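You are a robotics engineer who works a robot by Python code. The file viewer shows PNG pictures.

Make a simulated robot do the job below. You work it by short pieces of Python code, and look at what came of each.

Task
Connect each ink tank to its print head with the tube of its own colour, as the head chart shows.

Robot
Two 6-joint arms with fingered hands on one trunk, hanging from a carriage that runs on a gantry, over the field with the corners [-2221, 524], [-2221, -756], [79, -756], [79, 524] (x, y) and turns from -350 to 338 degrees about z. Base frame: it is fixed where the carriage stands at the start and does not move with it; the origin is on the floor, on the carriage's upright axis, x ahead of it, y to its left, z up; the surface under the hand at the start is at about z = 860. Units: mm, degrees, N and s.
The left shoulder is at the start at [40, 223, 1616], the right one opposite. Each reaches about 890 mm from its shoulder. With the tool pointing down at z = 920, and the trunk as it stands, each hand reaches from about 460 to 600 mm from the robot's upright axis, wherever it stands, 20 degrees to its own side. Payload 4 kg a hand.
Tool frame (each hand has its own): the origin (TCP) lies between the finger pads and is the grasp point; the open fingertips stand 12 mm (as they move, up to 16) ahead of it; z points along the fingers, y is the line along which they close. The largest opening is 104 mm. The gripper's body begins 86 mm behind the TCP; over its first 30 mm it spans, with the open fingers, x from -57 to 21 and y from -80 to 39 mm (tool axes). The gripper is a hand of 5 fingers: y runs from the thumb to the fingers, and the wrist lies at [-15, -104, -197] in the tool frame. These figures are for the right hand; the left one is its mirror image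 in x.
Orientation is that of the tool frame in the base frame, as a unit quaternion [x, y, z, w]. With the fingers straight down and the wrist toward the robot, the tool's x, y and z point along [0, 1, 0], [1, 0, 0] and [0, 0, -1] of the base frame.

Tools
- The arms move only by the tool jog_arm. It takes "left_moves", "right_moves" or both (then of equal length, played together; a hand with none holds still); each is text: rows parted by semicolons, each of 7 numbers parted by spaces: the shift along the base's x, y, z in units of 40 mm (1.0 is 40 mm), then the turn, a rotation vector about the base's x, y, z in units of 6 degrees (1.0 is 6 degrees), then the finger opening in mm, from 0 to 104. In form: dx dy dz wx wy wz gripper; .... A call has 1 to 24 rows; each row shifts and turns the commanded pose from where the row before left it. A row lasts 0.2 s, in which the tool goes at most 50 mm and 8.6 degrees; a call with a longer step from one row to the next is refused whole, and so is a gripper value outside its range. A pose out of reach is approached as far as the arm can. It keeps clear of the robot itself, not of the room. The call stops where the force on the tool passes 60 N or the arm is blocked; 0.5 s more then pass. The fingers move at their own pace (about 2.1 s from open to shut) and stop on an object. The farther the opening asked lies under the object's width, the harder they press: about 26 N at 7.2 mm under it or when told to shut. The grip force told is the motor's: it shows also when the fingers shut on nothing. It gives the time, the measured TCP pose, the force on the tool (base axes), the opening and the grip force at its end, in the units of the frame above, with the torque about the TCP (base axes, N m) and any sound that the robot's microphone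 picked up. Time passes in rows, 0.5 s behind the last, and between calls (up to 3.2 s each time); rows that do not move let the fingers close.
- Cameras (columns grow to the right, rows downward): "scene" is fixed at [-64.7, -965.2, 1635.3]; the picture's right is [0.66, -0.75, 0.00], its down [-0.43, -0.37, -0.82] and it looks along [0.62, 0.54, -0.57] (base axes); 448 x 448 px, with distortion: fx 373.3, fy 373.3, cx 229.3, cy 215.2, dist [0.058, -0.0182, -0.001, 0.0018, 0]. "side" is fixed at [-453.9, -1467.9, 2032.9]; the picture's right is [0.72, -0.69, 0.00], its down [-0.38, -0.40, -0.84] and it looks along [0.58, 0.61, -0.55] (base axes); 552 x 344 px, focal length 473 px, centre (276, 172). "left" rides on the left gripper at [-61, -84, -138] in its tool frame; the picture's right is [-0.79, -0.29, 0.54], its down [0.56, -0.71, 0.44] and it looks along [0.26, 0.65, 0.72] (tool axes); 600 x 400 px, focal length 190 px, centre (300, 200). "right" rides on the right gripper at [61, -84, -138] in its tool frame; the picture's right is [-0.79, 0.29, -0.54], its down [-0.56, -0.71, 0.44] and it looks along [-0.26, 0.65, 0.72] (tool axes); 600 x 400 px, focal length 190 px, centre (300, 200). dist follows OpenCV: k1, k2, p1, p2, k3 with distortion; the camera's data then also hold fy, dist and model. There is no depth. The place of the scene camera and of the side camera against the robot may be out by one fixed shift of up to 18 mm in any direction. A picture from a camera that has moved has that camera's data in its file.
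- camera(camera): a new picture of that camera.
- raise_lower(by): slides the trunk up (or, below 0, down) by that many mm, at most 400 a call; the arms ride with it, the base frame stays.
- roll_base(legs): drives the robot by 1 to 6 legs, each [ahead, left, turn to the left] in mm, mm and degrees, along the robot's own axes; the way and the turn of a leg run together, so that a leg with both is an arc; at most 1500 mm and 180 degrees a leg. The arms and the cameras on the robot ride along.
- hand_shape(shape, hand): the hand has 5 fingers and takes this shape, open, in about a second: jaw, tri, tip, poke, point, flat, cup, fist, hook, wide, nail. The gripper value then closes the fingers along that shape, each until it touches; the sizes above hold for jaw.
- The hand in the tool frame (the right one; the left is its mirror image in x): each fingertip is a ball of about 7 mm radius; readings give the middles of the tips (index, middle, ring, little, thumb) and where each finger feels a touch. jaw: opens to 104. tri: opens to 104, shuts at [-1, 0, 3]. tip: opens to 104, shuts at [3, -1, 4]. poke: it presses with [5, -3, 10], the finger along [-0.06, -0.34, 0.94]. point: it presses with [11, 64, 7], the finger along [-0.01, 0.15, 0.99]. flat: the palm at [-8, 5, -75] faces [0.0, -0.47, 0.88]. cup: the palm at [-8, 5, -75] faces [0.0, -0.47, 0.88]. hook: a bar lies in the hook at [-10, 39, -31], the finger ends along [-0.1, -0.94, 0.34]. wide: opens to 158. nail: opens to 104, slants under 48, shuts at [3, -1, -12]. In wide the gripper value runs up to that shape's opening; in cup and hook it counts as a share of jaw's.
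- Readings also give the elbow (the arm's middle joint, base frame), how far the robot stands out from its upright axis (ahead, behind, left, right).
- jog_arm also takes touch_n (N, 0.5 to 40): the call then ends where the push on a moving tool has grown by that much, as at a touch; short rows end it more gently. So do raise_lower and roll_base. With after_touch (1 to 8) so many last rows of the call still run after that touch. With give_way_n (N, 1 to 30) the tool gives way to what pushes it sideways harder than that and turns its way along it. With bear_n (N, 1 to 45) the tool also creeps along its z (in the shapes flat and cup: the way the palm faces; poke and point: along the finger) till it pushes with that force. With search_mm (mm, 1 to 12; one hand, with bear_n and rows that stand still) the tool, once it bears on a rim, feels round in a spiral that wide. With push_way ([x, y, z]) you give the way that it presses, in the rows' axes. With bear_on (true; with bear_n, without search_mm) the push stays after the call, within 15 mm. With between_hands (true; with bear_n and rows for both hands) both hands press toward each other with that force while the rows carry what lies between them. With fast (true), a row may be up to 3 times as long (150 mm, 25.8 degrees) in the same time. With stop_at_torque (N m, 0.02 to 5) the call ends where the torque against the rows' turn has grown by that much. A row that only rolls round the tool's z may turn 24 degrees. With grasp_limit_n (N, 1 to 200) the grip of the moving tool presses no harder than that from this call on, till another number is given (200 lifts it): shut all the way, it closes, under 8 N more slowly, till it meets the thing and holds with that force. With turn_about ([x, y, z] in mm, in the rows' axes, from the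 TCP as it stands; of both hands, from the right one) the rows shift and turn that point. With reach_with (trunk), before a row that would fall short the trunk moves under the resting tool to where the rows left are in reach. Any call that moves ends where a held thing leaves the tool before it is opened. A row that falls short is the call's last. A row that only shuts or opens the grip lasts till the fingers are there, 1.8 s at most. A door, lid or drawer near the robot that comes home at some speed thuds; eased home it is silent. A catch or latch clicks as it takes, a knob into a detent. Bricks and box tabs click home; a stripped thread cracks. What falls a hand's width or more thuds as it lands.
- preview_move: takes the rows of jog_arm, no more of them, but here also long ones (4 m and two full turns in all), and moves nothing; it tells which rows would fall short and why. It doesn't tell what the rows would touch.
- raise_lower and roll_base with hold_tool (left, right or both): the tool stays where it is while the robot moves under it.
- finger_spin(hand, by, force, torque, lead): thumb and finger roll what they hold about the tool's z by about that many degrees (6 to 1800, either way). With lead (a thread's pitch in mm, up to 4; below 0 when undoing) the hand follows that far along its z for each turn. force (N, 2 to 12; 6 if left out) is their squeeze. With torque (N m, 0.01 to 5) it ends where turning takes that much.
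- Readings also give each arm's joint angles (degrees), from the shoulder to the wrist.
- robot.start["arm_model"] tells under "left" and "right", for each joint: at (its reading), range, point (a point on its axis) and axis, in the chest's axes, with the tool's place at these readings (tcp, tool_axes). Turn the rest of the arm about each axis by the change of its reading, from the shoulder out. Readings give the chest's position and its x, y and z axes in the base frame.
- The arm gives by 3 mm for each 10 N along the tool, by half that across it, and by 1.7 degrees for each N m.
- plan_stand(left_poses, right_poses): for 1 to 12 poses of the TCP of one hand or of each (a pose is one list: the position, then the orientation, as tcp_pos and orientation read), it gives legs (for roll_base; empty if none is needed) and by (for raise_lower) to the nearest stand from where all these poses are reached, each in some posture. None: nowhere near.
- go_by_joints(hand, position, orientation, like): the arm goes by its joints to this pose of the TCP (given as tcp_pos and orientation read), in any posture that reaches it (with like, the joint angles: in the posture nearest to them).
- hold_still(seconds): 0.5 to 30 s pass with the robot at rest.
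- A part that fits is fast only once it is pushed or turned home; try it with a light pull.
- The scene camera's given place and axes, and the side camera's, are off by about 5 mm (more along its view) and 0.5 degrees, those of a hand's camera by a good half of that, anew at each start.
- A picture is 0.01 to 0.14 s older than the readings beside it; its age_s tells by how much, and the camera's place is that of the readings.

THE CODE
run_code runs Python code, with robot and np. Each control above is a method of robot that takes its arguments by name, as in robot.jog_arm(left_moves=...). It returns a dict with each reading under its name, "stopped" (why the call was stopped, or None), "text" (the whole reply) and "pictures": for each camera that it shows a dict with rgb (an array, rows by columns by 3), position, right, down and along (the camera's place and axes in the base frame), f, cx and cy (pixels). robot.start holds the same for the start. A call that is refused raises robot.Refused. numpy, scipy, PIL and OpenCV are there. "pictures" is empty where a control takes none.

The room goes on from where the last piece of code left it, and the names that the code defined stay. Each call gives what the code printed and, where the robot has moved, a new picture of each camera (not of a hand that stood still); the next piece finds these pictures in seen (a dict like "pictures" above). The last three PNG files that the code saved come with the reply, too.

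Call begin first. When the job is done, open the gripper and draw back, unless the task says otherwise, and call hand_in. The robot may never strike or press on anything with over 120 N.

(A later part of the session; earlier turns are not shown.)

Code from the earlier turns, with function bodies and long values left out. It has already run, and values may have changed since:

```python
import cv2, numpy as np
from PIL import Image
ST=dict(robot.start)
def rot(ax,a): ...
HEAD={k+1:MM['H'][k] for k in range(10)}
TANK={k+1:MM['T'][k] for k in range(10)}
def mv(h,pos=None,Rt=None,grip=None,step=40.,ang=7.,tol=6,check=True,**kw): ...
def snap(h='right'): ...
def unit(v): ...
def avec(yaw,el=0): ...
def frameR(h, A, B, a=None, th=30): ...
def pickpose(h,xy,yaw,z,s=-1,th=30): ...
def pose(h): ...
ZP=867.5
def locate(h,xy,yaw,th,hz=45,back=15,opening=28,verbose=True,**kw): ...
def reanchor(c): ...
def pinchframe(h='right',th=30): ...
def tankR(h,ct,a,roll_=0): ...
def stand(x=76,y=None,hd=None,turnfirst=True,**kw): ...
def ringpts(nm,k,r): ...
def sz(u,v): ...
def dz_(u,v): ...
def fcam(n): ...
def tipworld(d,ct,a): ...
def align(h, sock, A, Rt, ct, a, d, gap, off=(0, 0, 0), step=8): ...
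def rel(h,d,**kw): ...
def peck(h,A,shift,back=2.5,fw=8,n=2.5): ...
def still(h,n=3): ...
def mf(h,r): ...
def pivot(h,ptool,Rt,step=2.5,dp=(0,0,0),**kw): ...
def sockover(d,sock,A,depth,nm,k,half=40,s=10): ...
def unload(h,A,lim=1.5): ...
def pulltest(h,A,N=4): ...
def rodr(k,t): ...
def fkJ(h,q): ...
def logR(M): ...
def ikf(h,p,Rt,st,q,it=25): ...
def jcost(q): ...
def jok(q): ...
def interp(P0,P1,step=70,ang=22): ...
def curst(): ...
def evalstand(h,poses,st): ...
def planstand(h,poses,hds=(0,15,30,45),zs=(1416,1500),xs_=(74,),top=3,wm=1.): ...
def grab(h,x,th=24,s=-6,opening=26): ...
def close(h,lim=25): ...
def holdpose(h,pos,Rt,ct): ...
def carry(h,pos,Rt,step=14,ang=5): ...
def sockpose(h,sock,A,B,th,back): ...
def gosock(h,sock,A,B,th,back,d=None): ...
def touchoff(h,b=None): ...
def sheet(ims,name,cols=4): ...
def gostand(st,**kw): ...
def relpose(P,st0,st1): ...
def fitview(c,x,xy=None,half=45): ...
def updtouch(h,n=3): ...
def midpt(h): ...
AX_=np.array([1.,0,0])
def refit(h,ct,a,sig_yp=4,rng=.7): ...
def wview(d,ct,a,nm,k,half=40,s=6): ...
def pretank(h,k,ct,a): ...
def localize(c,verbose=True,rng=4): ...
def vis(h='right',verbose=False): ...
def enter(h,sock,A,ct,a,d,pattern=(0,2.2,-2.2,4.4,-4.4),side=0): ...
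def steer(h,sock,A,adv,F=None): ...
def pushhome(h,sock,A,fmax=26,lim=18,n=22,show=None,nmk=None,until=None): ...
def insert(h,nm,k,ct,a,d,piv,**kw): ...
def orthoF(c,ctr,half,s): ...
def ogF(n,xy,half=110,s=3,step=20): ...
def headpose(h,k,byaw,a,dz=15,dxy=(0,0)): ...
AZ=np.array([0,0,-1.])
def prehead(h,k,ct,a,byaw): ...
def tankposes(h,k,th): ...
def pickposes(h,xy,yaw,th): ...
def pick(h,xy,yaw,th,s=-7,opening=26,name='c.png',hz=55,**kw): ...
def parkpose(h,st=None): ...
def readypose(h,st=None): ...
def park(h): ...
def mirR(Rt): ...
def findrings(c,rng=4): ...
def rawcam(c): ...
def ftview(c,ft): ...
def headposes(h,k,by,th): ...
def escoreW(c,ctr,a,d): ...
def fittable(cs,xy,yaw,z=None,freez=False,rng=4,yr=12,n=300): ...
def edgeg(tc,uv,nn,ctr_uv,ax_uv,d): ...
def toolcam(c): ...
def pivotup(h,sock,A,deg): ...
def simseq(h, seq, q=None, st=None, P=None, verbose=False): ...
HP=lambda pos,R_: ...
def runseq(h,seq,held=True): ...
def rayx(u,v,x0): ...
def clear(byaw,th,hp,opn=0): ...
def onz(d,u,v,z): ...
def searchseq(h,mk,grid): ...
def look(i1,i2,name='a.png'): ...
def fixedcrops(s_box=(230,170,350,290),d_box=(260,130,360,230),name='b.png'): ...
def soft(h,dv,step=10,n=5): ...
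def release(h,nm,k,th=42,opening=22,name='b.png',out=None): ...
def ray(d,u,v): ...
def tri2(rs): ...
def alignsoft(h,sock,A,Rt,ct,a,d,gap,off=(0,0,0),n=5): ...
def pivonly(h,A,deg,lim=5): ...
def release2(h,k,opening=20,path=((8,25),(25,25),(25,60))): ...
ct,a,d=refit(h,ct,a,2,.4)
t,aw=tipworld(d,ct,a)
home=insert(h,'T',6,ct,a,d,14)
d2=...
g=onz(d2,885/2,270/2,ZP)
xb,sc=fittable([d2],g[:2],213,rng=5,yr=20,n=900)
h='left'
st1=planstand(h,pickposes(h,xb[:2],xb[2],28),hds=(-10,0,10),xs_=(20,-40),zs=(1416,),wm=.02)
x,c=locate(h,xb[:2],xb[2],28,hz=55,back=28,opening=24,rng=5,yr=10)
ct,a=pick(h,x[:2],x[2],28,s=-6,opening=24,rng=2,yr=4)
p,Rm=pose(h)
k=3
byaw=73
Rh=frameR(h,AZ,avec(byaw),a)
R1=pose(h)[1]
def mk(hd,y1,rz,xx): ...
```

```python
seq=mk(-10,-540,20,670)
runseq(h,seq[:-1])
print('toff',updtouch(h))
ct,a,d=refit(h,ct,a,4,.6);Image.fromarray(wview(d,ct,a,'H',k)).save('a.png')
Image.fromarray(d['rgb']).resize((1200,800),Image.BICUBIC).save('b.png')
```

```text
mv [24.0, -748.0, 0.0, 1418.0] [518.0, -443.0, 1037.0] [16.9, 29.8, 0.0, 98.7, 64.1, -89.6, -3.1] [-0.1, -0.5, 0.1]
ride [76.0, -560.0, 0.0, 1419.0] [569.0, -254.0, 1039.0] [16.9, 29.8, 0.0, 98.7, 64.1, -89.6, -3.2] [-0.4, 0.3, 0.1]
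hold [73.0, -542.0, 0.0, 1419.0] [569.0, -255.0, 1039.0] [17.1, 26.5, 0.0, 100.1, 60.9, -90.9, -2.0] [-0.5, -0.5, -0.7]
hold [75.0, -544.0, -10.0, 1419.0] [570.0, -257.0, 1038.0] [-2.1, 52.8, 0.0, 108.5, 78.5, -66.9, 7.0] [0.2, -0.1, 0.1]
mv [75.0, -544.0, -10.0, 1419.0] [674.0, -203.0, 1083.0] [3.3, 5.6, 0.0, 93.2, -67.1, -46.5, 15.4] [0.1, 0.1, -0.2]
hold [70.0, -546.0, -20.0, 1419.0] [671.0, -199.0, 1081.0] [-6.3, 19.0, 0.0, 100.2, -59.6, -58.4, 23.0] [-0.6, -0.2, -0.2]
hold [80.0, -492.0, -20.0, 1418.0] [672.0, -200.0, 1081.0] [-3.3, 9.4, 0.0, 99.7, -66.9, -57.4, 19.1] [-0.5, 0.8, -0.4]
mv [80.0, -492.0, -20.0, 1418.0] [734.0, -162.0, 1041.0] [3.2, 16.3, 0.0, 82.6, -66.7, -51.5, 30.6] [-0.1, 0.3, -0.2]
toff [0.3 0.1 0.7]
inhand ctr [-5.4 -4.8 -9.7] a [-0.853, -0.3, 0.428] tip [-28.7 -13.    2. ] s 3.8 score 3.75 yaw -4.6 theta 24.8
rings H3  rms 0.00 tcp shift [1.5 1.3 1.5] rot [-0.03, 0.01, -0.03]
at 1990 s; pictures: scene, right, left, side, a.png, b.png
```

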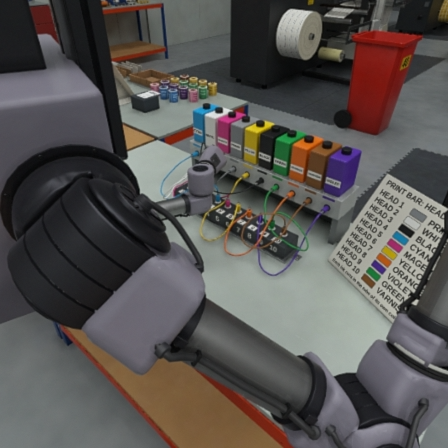

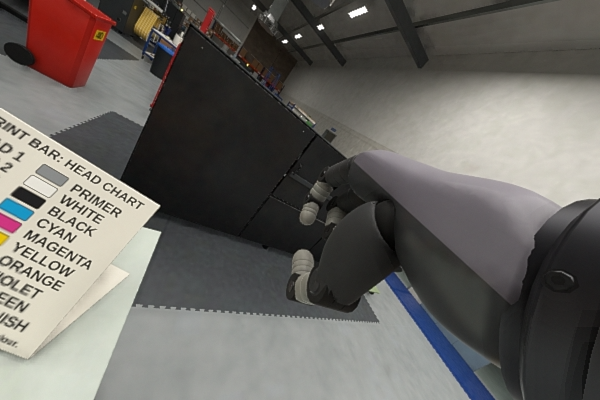

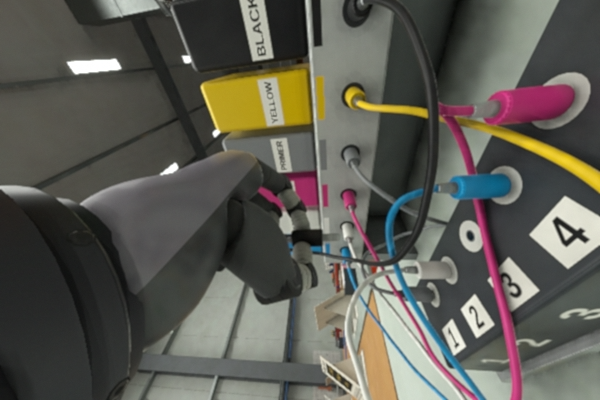

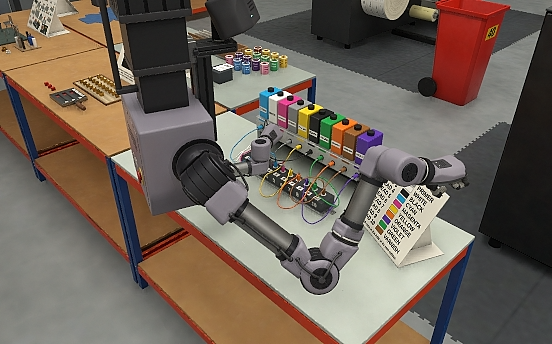

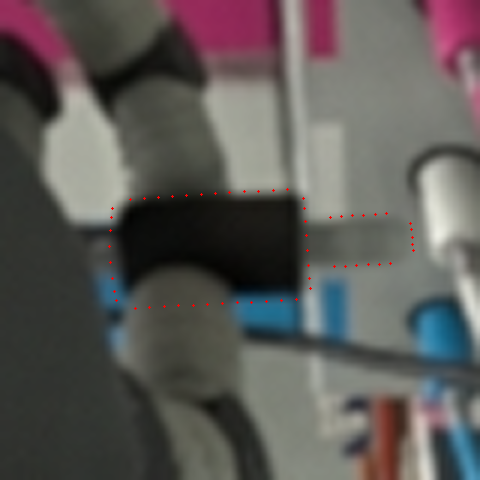

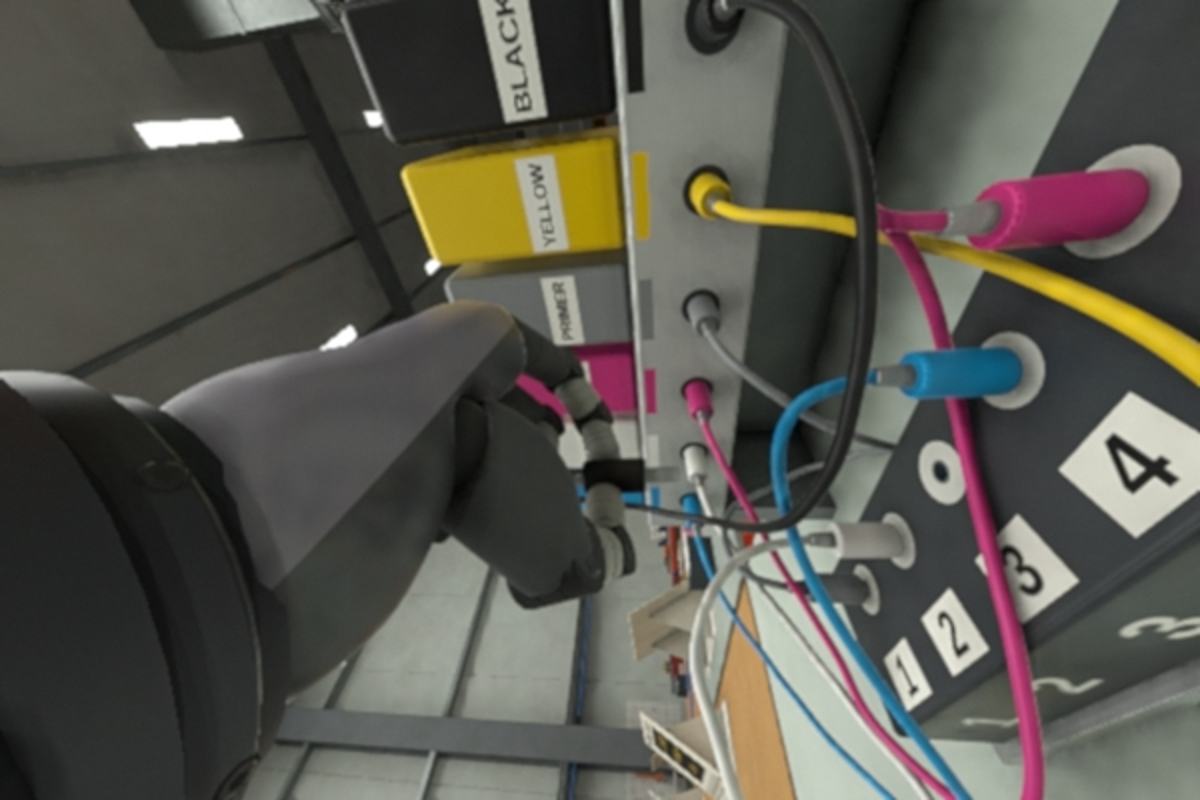

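```python
fs=[];ws=[]
for gap,off in ((55,(4,2,0)),(30,(2,1,0))):
    alignsoft(h,HEAD[k],AZ,frameR(h,AZ,avec(byaw),a),ct,a,d,gap,off=off)
    ct_,a_,d=refit(h,ct,a,3,.5);ws.append(wview(d,ct_,a_,'H',k));fs.append(d['rgb'])
Image.fromarray(np.hstack(ws)).save('a.png');look(fs[0],fs[1],'b.png')
```

```text
gap 55 None [-0.6, 0.3, -0.3] [[-4.8, 5.0, -11.9], None, None, None, [-1.0, -9.9, -12.1]]
inhand ctr [-5.6 -4.5 -9.5] a [-0.857, -0.286, 0.428] tip [-29.  -12.3   2.2] s 3.4 score 3.66 yaw -3.8 theta 24.8
rings H3  rms 0.01 tcp shift [1.5 1.2 1. ] rot [-0.05, 0.03, -0.03]
gap 30 None [-0.3, -0.2, 0.2] [[-5.8, 3.7, -11.7], None, None, None, [0.0, -9.6, -11.9]]
inhand ctr [-6.6 -5.5 -9.7] a [-0.844, -0.328, 0.425] tip [-29.6 -14.5   1.9] s 5.0 score 4.04 yaw -6.3 theta 24.7
rings H3  rms 0.01 tcp shift [1.9 1.1 1.8] rot [-0.01, -0.01, -0.05]
at 1994 s; pictures: scene, left, side, a.png, b.png
```

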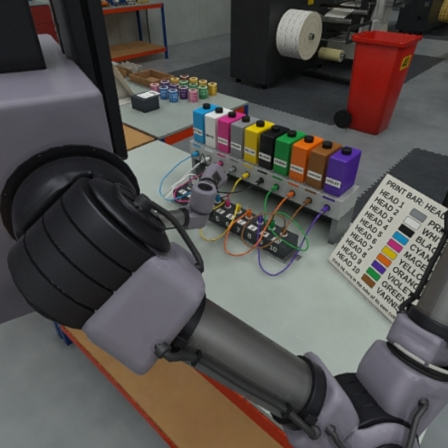

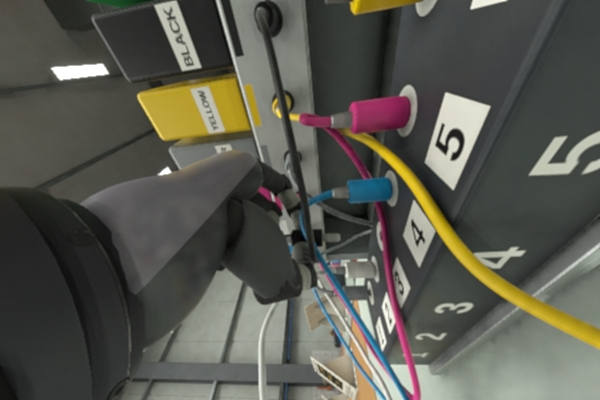

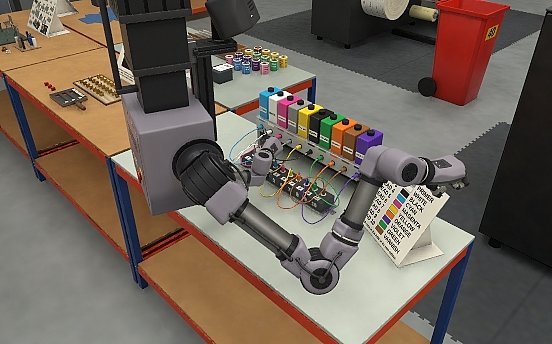

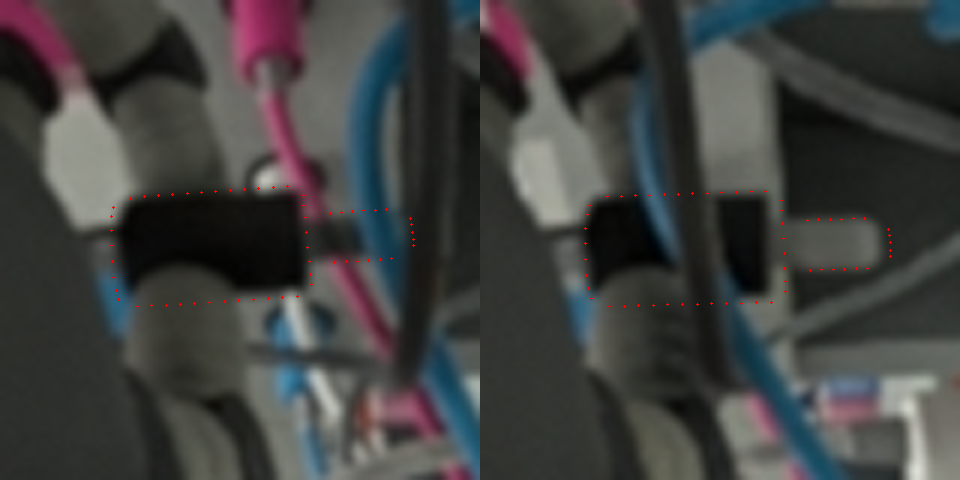

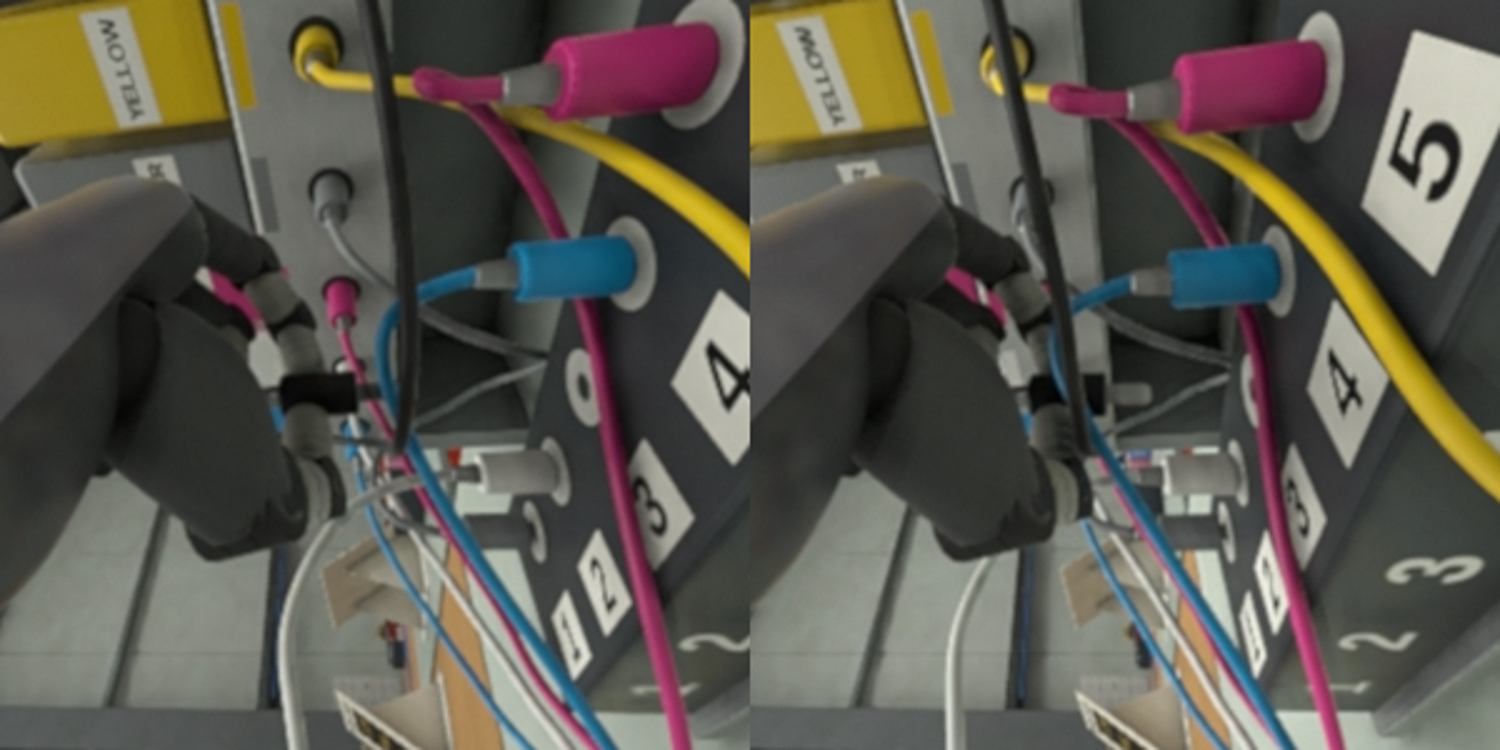

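```python
ct=np.array([-5.5,-4.9,-9.7]);a=unit(np.array([-0.85,-0.31,0.427]))
alignsoft(h,HEAD[k],AZ,frameR(h,AZ,avec(byaw),a),ct,a,d,7)
print('toff',updtouch(h))
ct_,a_,d=refit(h,ct,a,3,.5);t,aw=tipworld(d,ct_,a_);print(t-HEAD[k],np.round(aw,3).tolist(),d['position'],mf(h,still(h,3)))
Image.fromarray(np.hstack([wview(d,ct,a,'H',k),wview(d,ct_,a_,'H',k)])).save('a.png');Image.fromarray(d['rgb'][80:380,180:480]).resize((1050,1050),Image.BICUBIC).save('b.png')
```

```text
gap 7 None [-1.4, 0.4, 0.4] [[-5.0, 4.2, -12.2], None, None, None, [-0.4, -8.8, -12.7]]
toff [0.8 0.2 0.9]
inhand ctr [ -4.   -4.3 -10.8] a [-0.848, -0.315, 0.426] tip [-27.1 -12.9   0.8] s 2.3 score 3.10 yaw -5.5 theta 24.7
rings  rms 0.00 tcp shift [1.3 1.6 1.8] rot [0.0, 0.0, 0.0]
[-1.5 -1.1  9. ] [-0.008, -0.0, -1.0] [ 620.3 -292.4  937.7] [-0.4  0.1  0.6]
at 1997 s; pictures: scene, left, side, a.png, b.png
```

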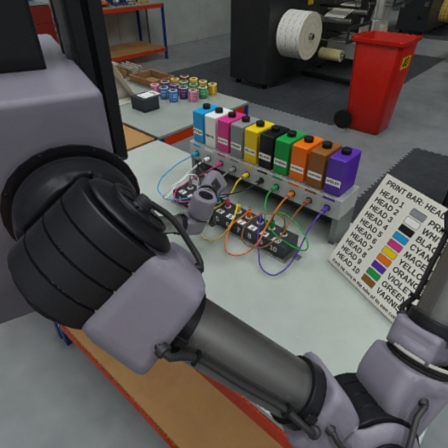

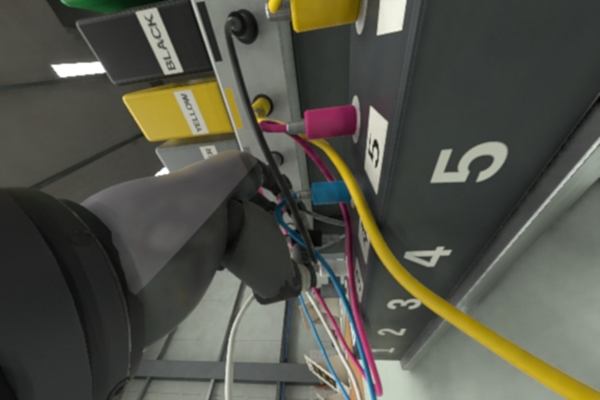

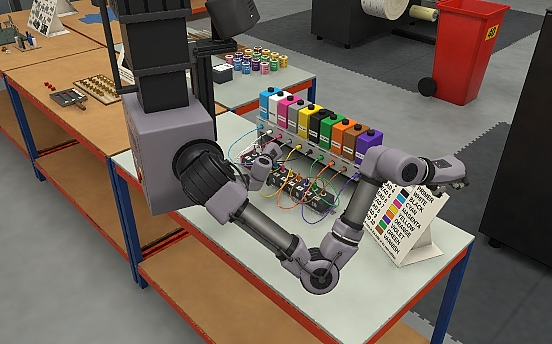

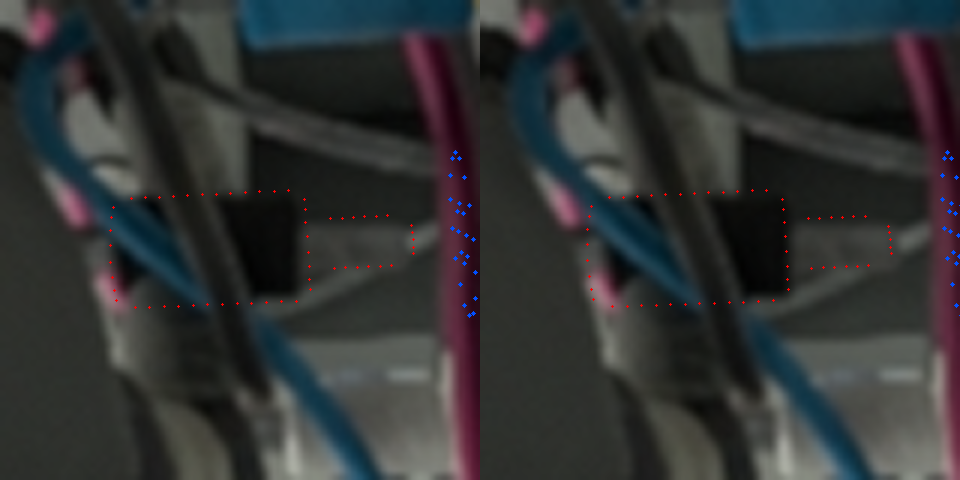

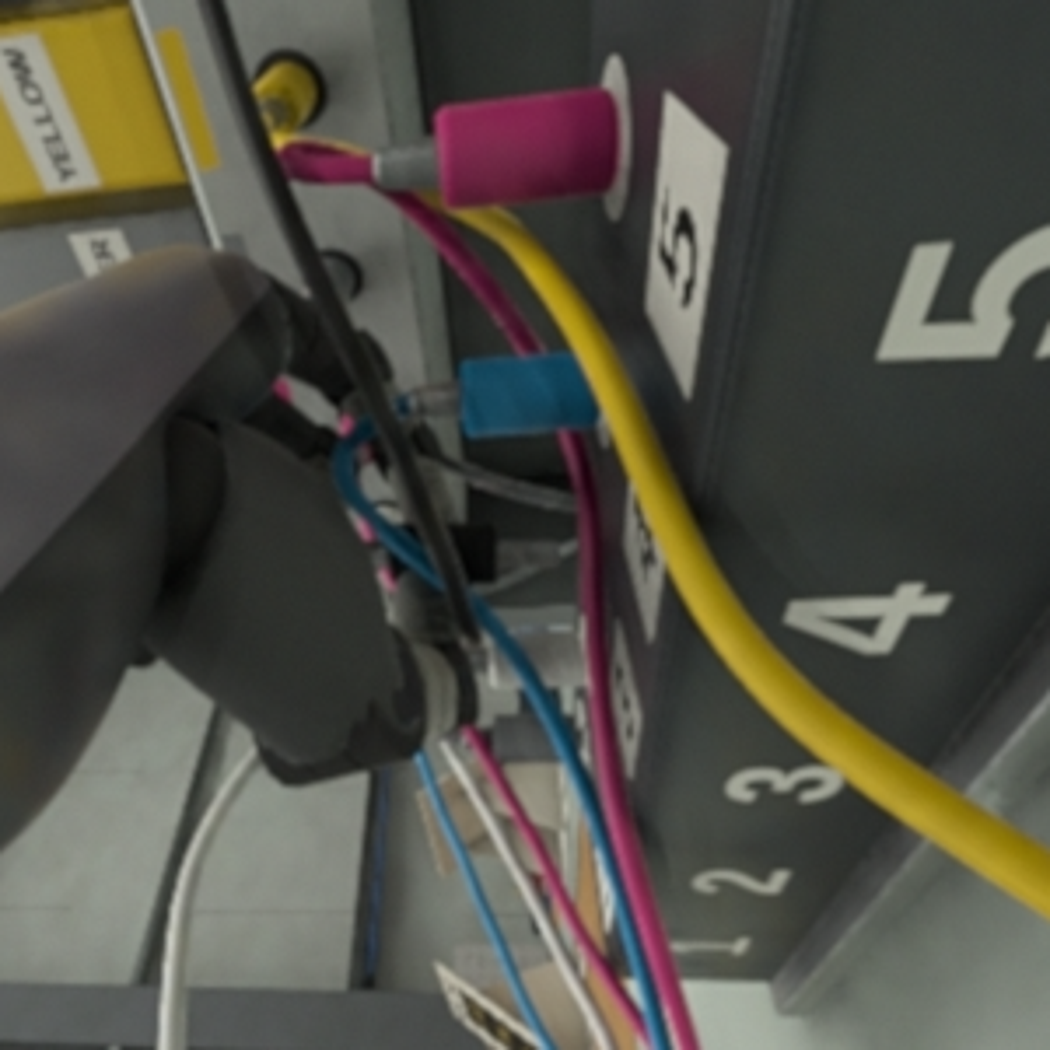

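```python
ct=(ct+ct_)/2+np.array([0,0,.3]);a=unit(a+a_)
home=insert(h,'H',k,ct,a,d,20)
print(home,ST[h+'_touch'],ST[h+'_force'])
```

```text
try 0 depth 6.0 [1.2, 0.8, -0.1] True
1N(1.4) b26.8 e2.2 | 4N(1.5) b27.1 e2.3 | 5N(2.4) b25.2 e2.0 -> F [ 2.3 -0.8  5.2] home False
pivoted; toff [0.2 0.  0.1] [0.6 1.1 0.4] back 24.5
!! heard: snap
1N(1.3) b24.5 e1.4 | 3N(1.3) b24.1 e1.0 | 3N(1.8) b21.9 e1.7 | 5N(3.1) b21.6 e1.4 | 7N(3.2) b21.0 e1.4 | 9N(2.8) b20.7 e1.1 | 9N(2.8) b20.0 e1.2 | 11N(1.9) b20.2 e1.8 | 13N(2.5) b18.6 e2.0 -> F [ 3.9  0.8 10.2] home True
True [[-5.9, 5.1, -9.1], None, None, None, [1.0, -7.9, -10.6]] [2.6, 0.2, 9.4]
at 2017 s; pictures: scene, left, side, a.png
```

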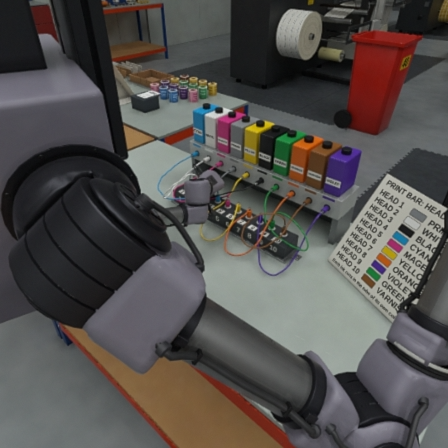

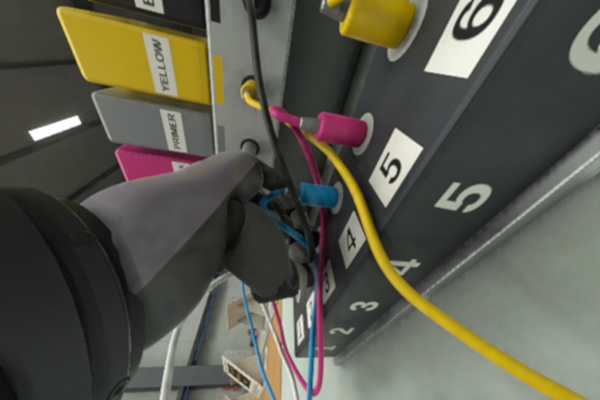

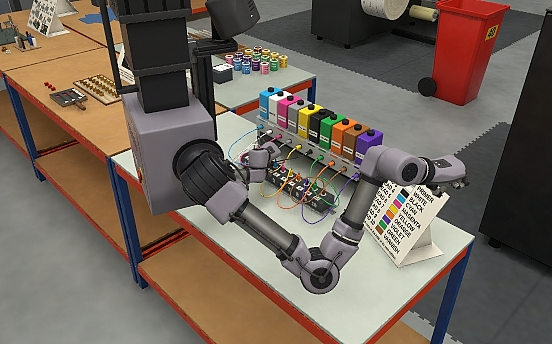

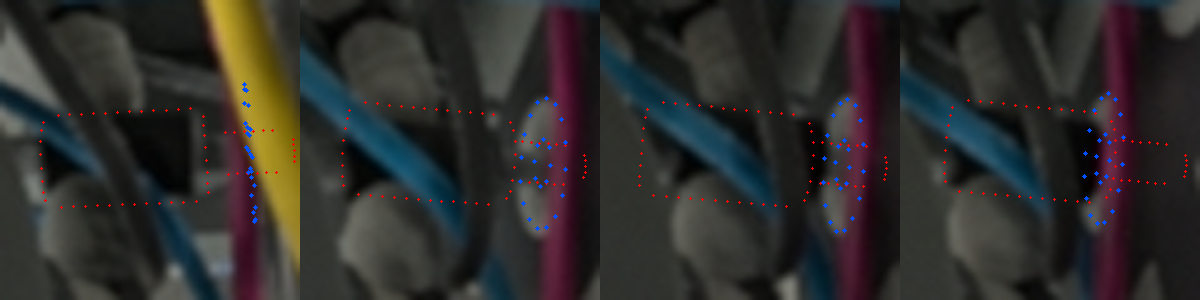

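```python
release2(h,3,opening=22,path=((4,30),(12,30),(25,55)))
```

```text
pull 4.05
[-0.3, 0.6, -0.2] None
[-0.8, -0.1, -0.2] None
[0.9, -0.2, 0.1] None
at 2031 s; pictures: scene, left, side, b.png, c.png
```

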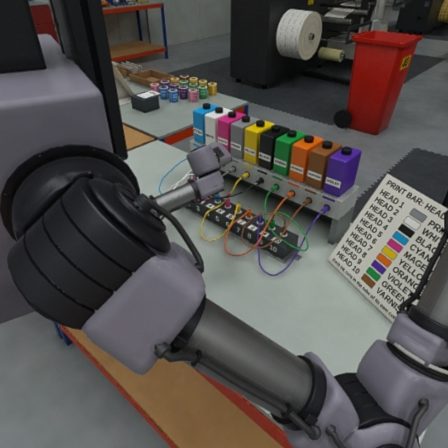

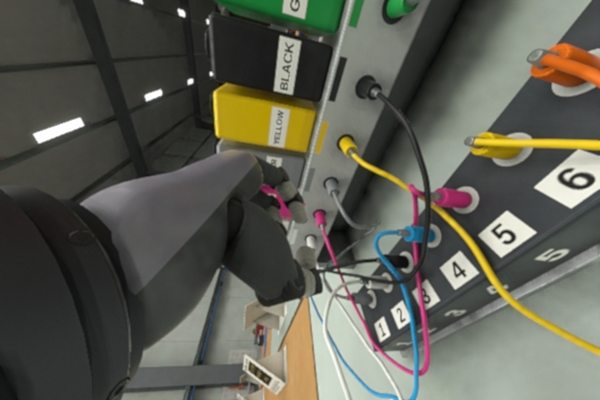

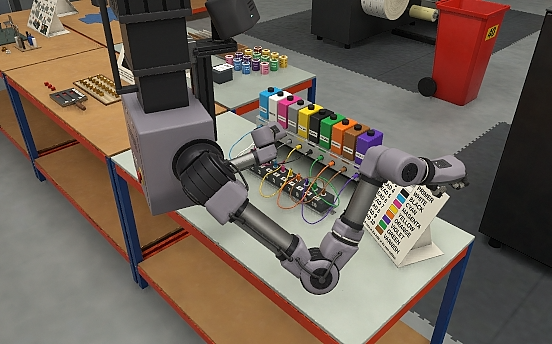

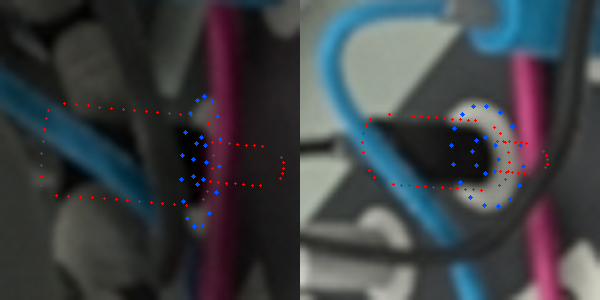

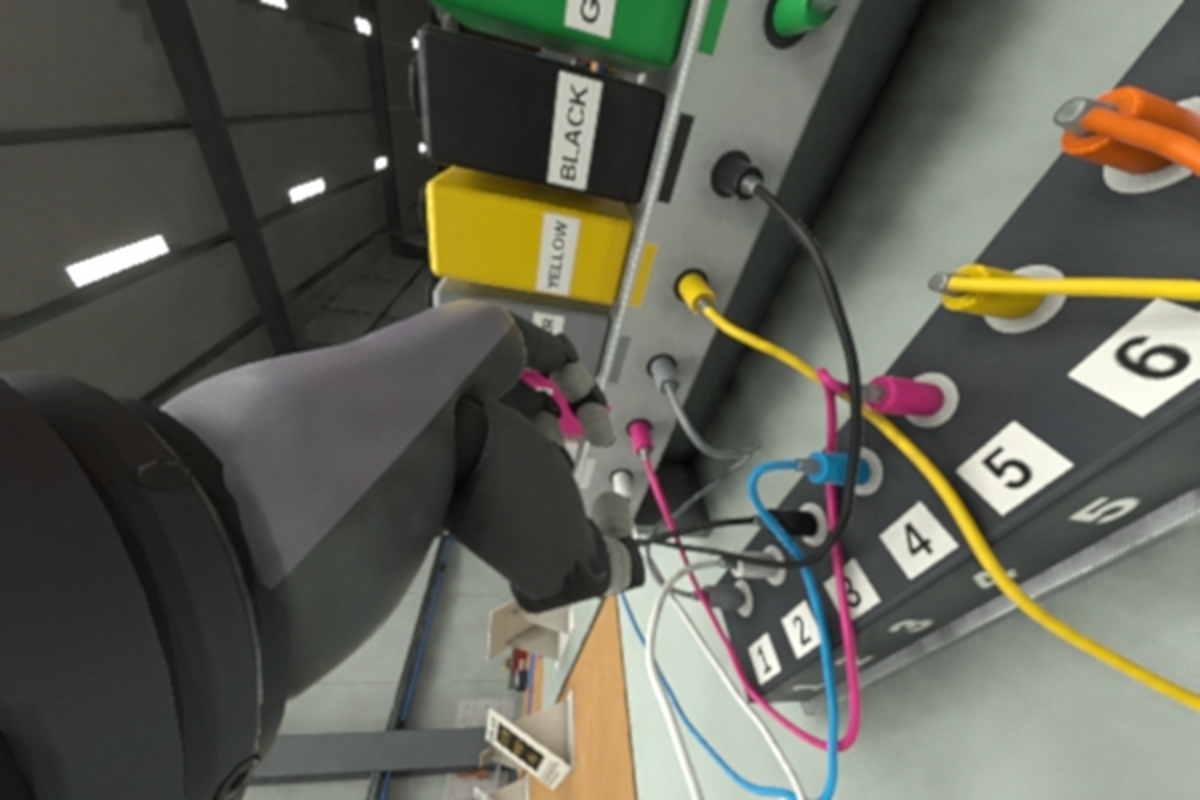

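```python
r=soft(h,(-20,-35,10),step=8,n=3);print(r[h+'_force']);i1=snap(h)['rgb']
r=soft(h,(-40,-10,25),step=8,n=3);print(r[h+'_force']);i2=snap(h)['rgb']
look(i1,i2)
```

```text
[0.9, 0.2, -0.6]
[-0.3, -0.3, 0.4]
at 2036 s; pictures: scene, left, side, a.png
```

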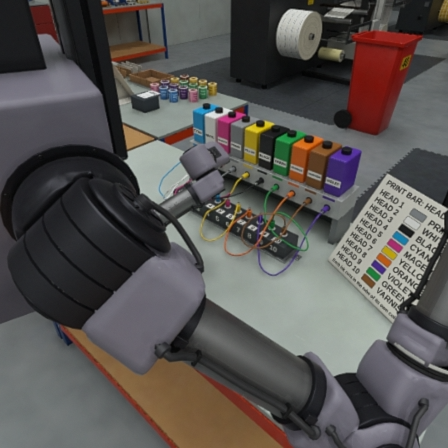

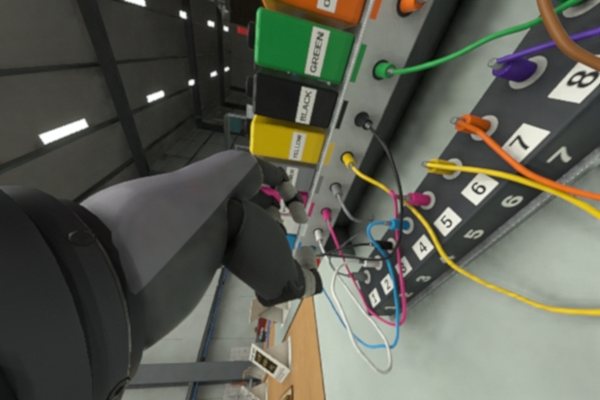

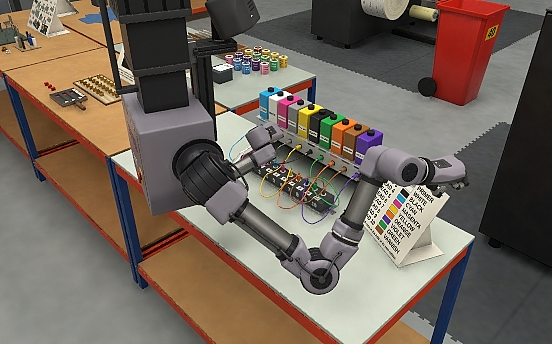

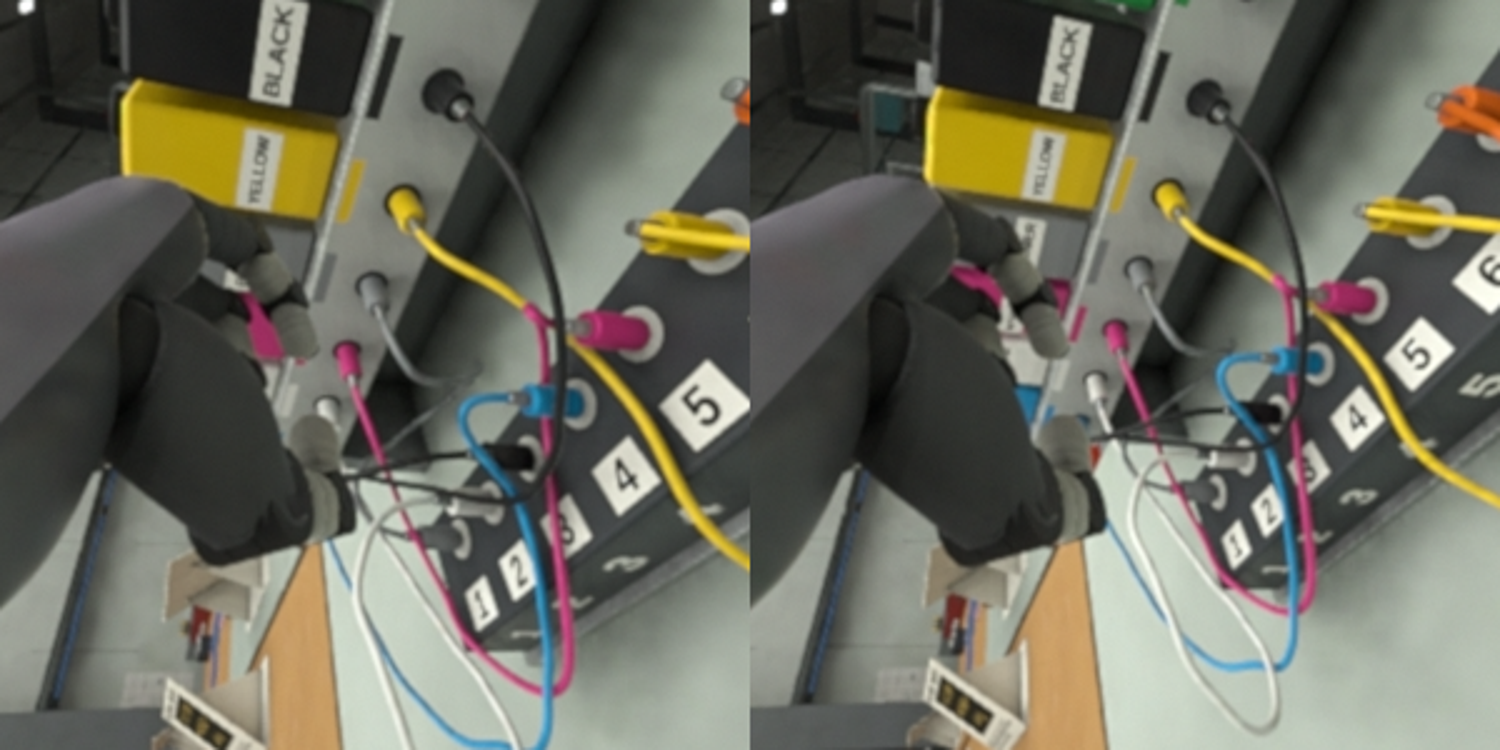

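```python
soft(h,(-50,-30,30),step=12,n=3)
stand(74,-490,0)
park('left')
h='right'
stand(74,-60,15)
mv(h,*readypose(h))
Rv=tankR(h,pinchframe(h)[0],pinchframe(h,24)[1])
views=[]
mv(h,(650,-420,1090),Rv)
for y in (-60,110,280):
    stand(74,y,15)
    c=reanchor(snap(h));d,_=localize(c,False);views.append(d);print(d['position'])
for i,nm in enumerate('abc'): Image.fromarray(views[i]['rgb']).resize((1200,800),Image.BICUBIC).save(nm+'.png')
```

```text
[ 669.2 -423.7 1263. ]
[ 671.6 -261.7 1263.8]
[ 671.5  -87.9 1264. ]
at 2058 s; pictures: scene, right, left, side, a.png, b.png, c.png
```

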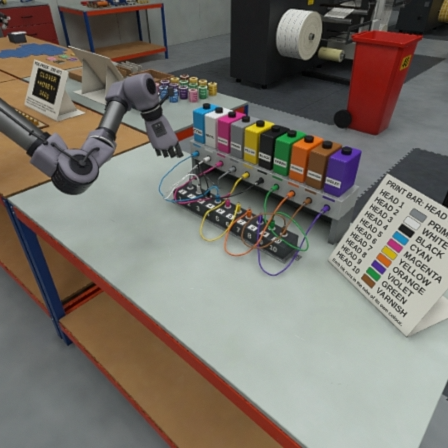

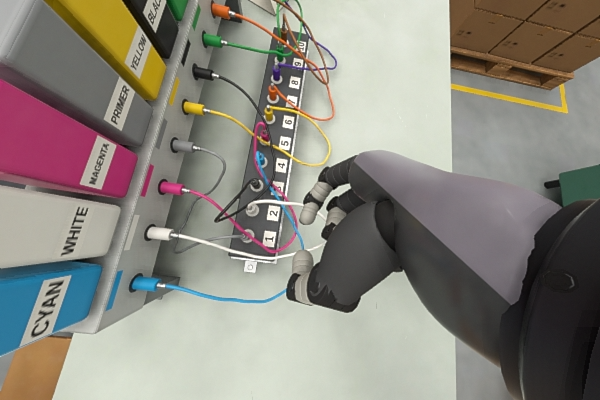

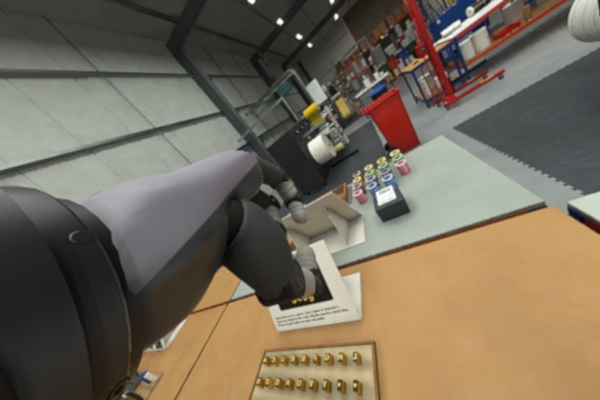

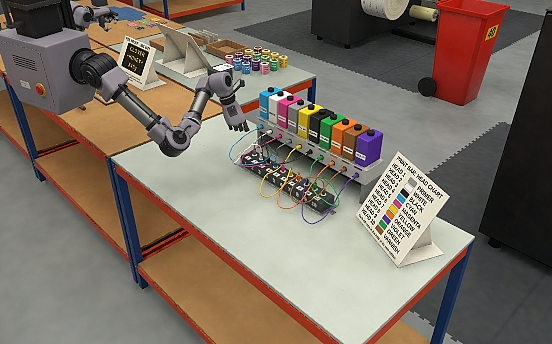

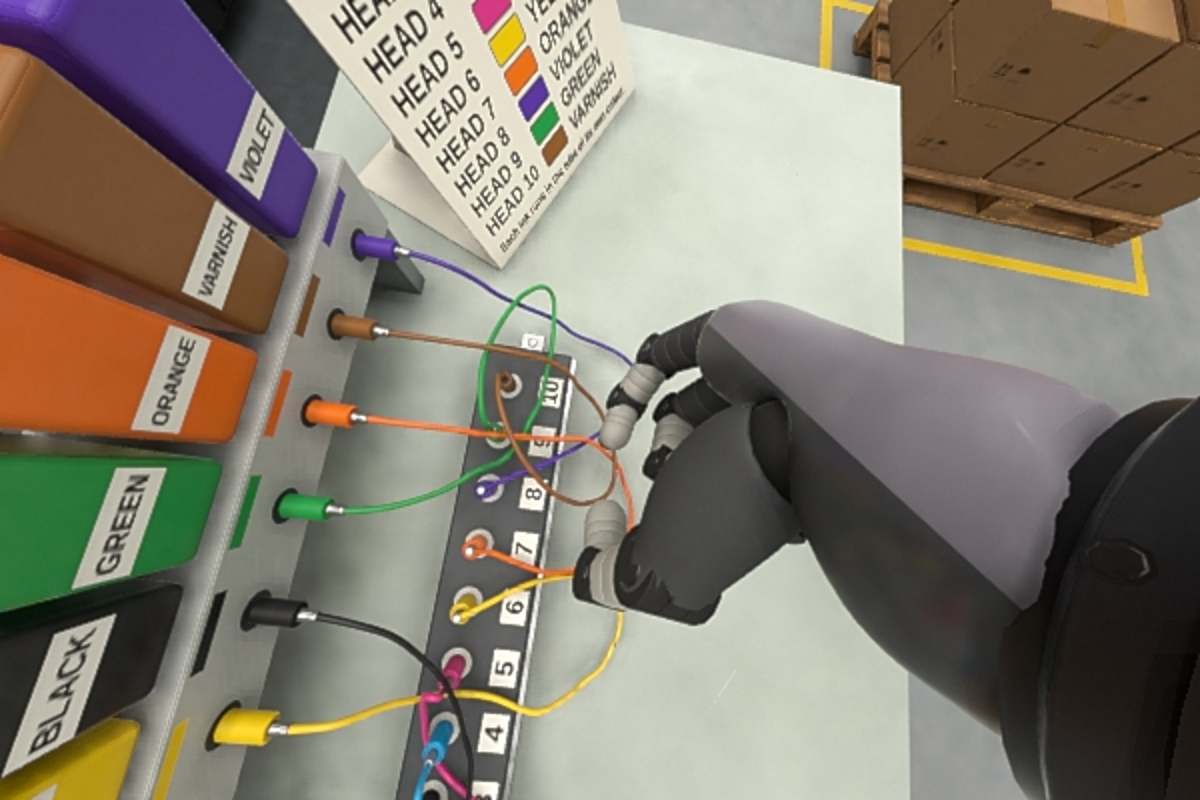

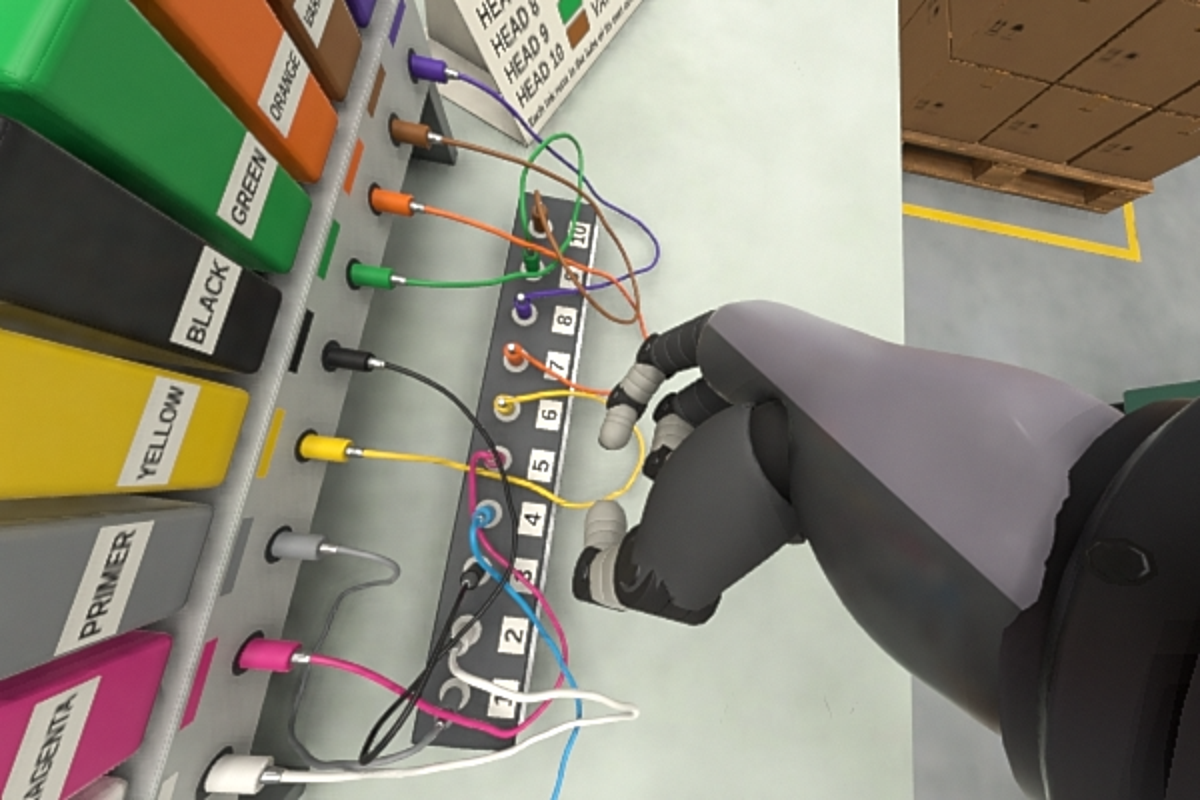

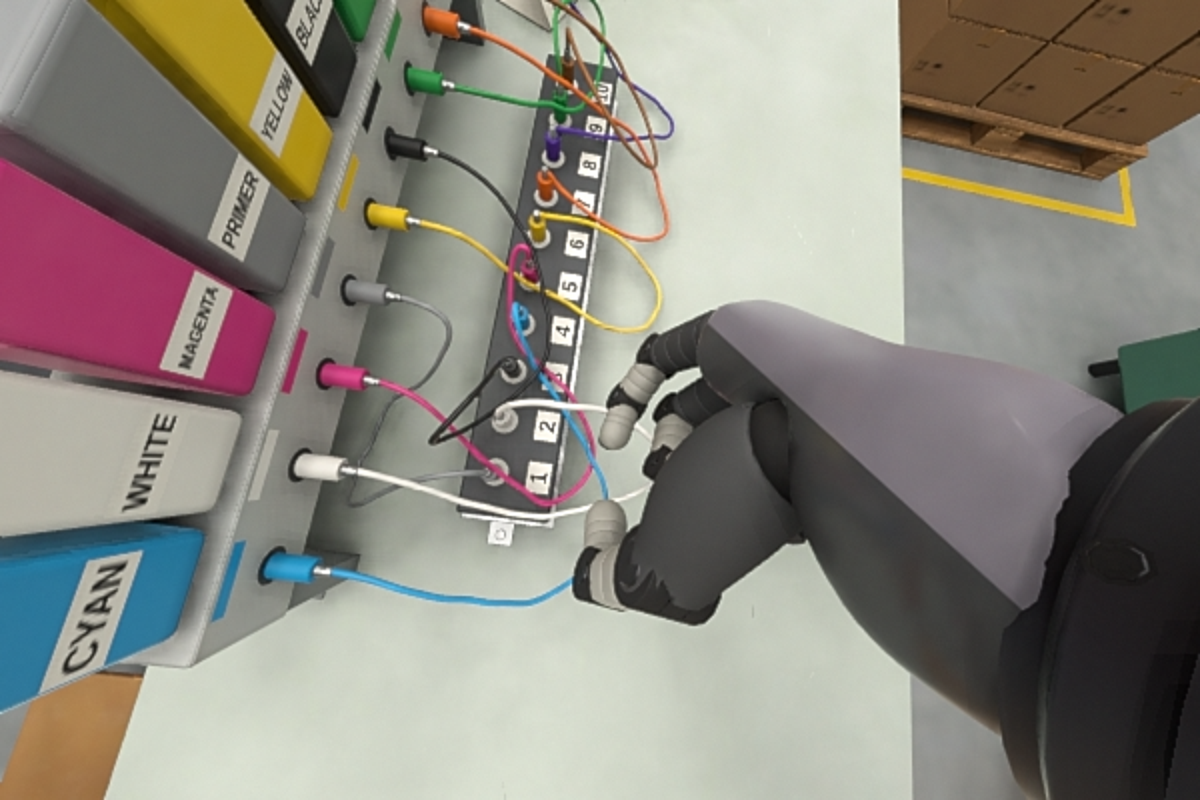

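```python
r=robot.hold_still(seconds=0.5)
print(r['text'])
print(HEAD, AZ)
```

```text
clock: 2058.1
left_tcp_pos: [578.9, 802.6, 1331.6]
left_orientation: [0.588, 0.766, 0.206, 0.159]
left_force: [0.2, 0.1, -0.4]
left_mean force: [-0.17, 0.01, -0.09]
left_torque: [0.01, -0.01, -0.01]
left_grip_width: 23.6
left_grip_force: 0.1
left_shape: nail
left_fingertips: [[-8.4, 17.7, -11.7], [10.0, -4.0, -47.2], [26.5, -7.2, -55.2], [42.4, -10.1, -61.7], [-0.7, -18.3, -13.5]]
left_joint angles: [37.4, 25.4, 0.0, 114.1, 22.3, -82.4, 10.1]
left_elbow: [223.6, 700.9, 1192.1]
right_tcp_pos: [652.1, -83.9, 1091.4]
right_orientation: [0.944, -0.161, 0.181, -0.225]
right_force: [-0.4, -0.5, 0.1]
right_mean force: [0.28, 0.02, 0.2]
right_torque: [-0.03, -0.01, 0.01]
right_grip_width: 24.9
right_grip_force: 0.1
right_shape: nail
right_fingertips: [[7.7, 17.7, -12.0], [-9.8, -4.0, -47.1], [-26.7, -7.7, -56.7], [-42.3, -9.8, -61.8], [0.2, -19.6, -13.0]]
right_joint angles: [8.4, 43.6, 0.0, 112.1, 30.3, -109.7, 139.5]
right_elbow: [295.2, -140.1, 1176.3]
trunk travel left (down, up): [-592.0, 208.0]
robot x, y, heading: [72.2, 279.8, 15.3]
stands out: [661.0, 94.0, 439.0, 566.0]
chest position: [73.8, 277.2, 1418.6]
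chest axes: [[0.9653, 0.2611, 0.0], [-0.2611, 0.9653, 0.0], [0.0, 0.0, 1.0]]
{1: array([726.7, -77.7, 917.8]), 2: array([ 726.6, -123.6,  917.8]), 3: array([ 726.6, -169.5,  917.8]), 4: array([ 726.6, -215.4,  917.8]), 5: array([ 726.5, -261.4,  917.8]), 6: array([ 726.5, -307.3,  917.8]), 7: array([ 726.5, -353.2,  917.8]), 8: array([ 726.4, -399.2,  917.8]), 9: array([ 726.4, -445.1,  917.8]), 10: array([ 726.4, -491. ,  917.8])} [ 0.  0. -1.]
at 2058 s; pictures: scene, side
```

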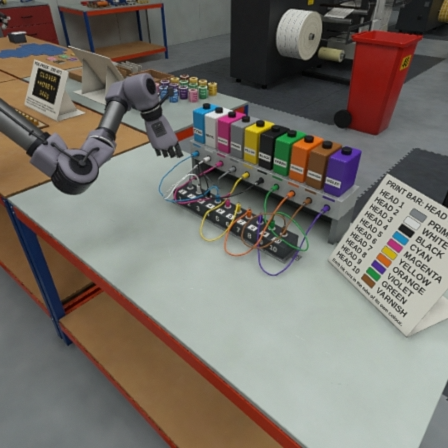

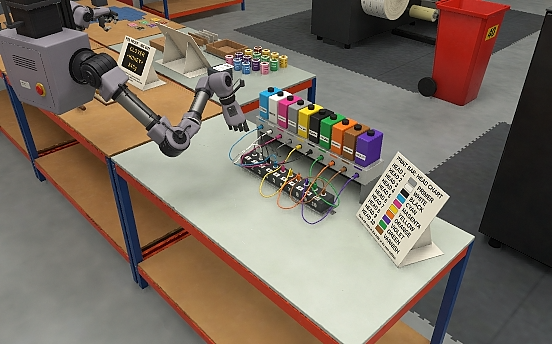

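```python
p,Rm=pose('right')
mv('right',p+np.array([-40,20,50]),Rm)
park('right')
stand(-20,-40,0)
print(pose('right'),pose('left'),ST['robot x, y, heading'])
```

```text
(array([ 599.5, -424.4, 1332. ]), array([[ 0. ,  0.9,  0.5],
       [ 1. , -0. , -0. ],
       [ 0. ,  0.5, -0.9]])) (array([ 605.5,  325.6, 1333. ]), array([[ 0. ,  0.9,  0.5],
       [ 1. , -0. , -0. ],
       [-0. ,  0.5, -0.9]])) [-26.4, -43.9, -0.7]
at 2068 s; pictures: scene, right, left, side
```

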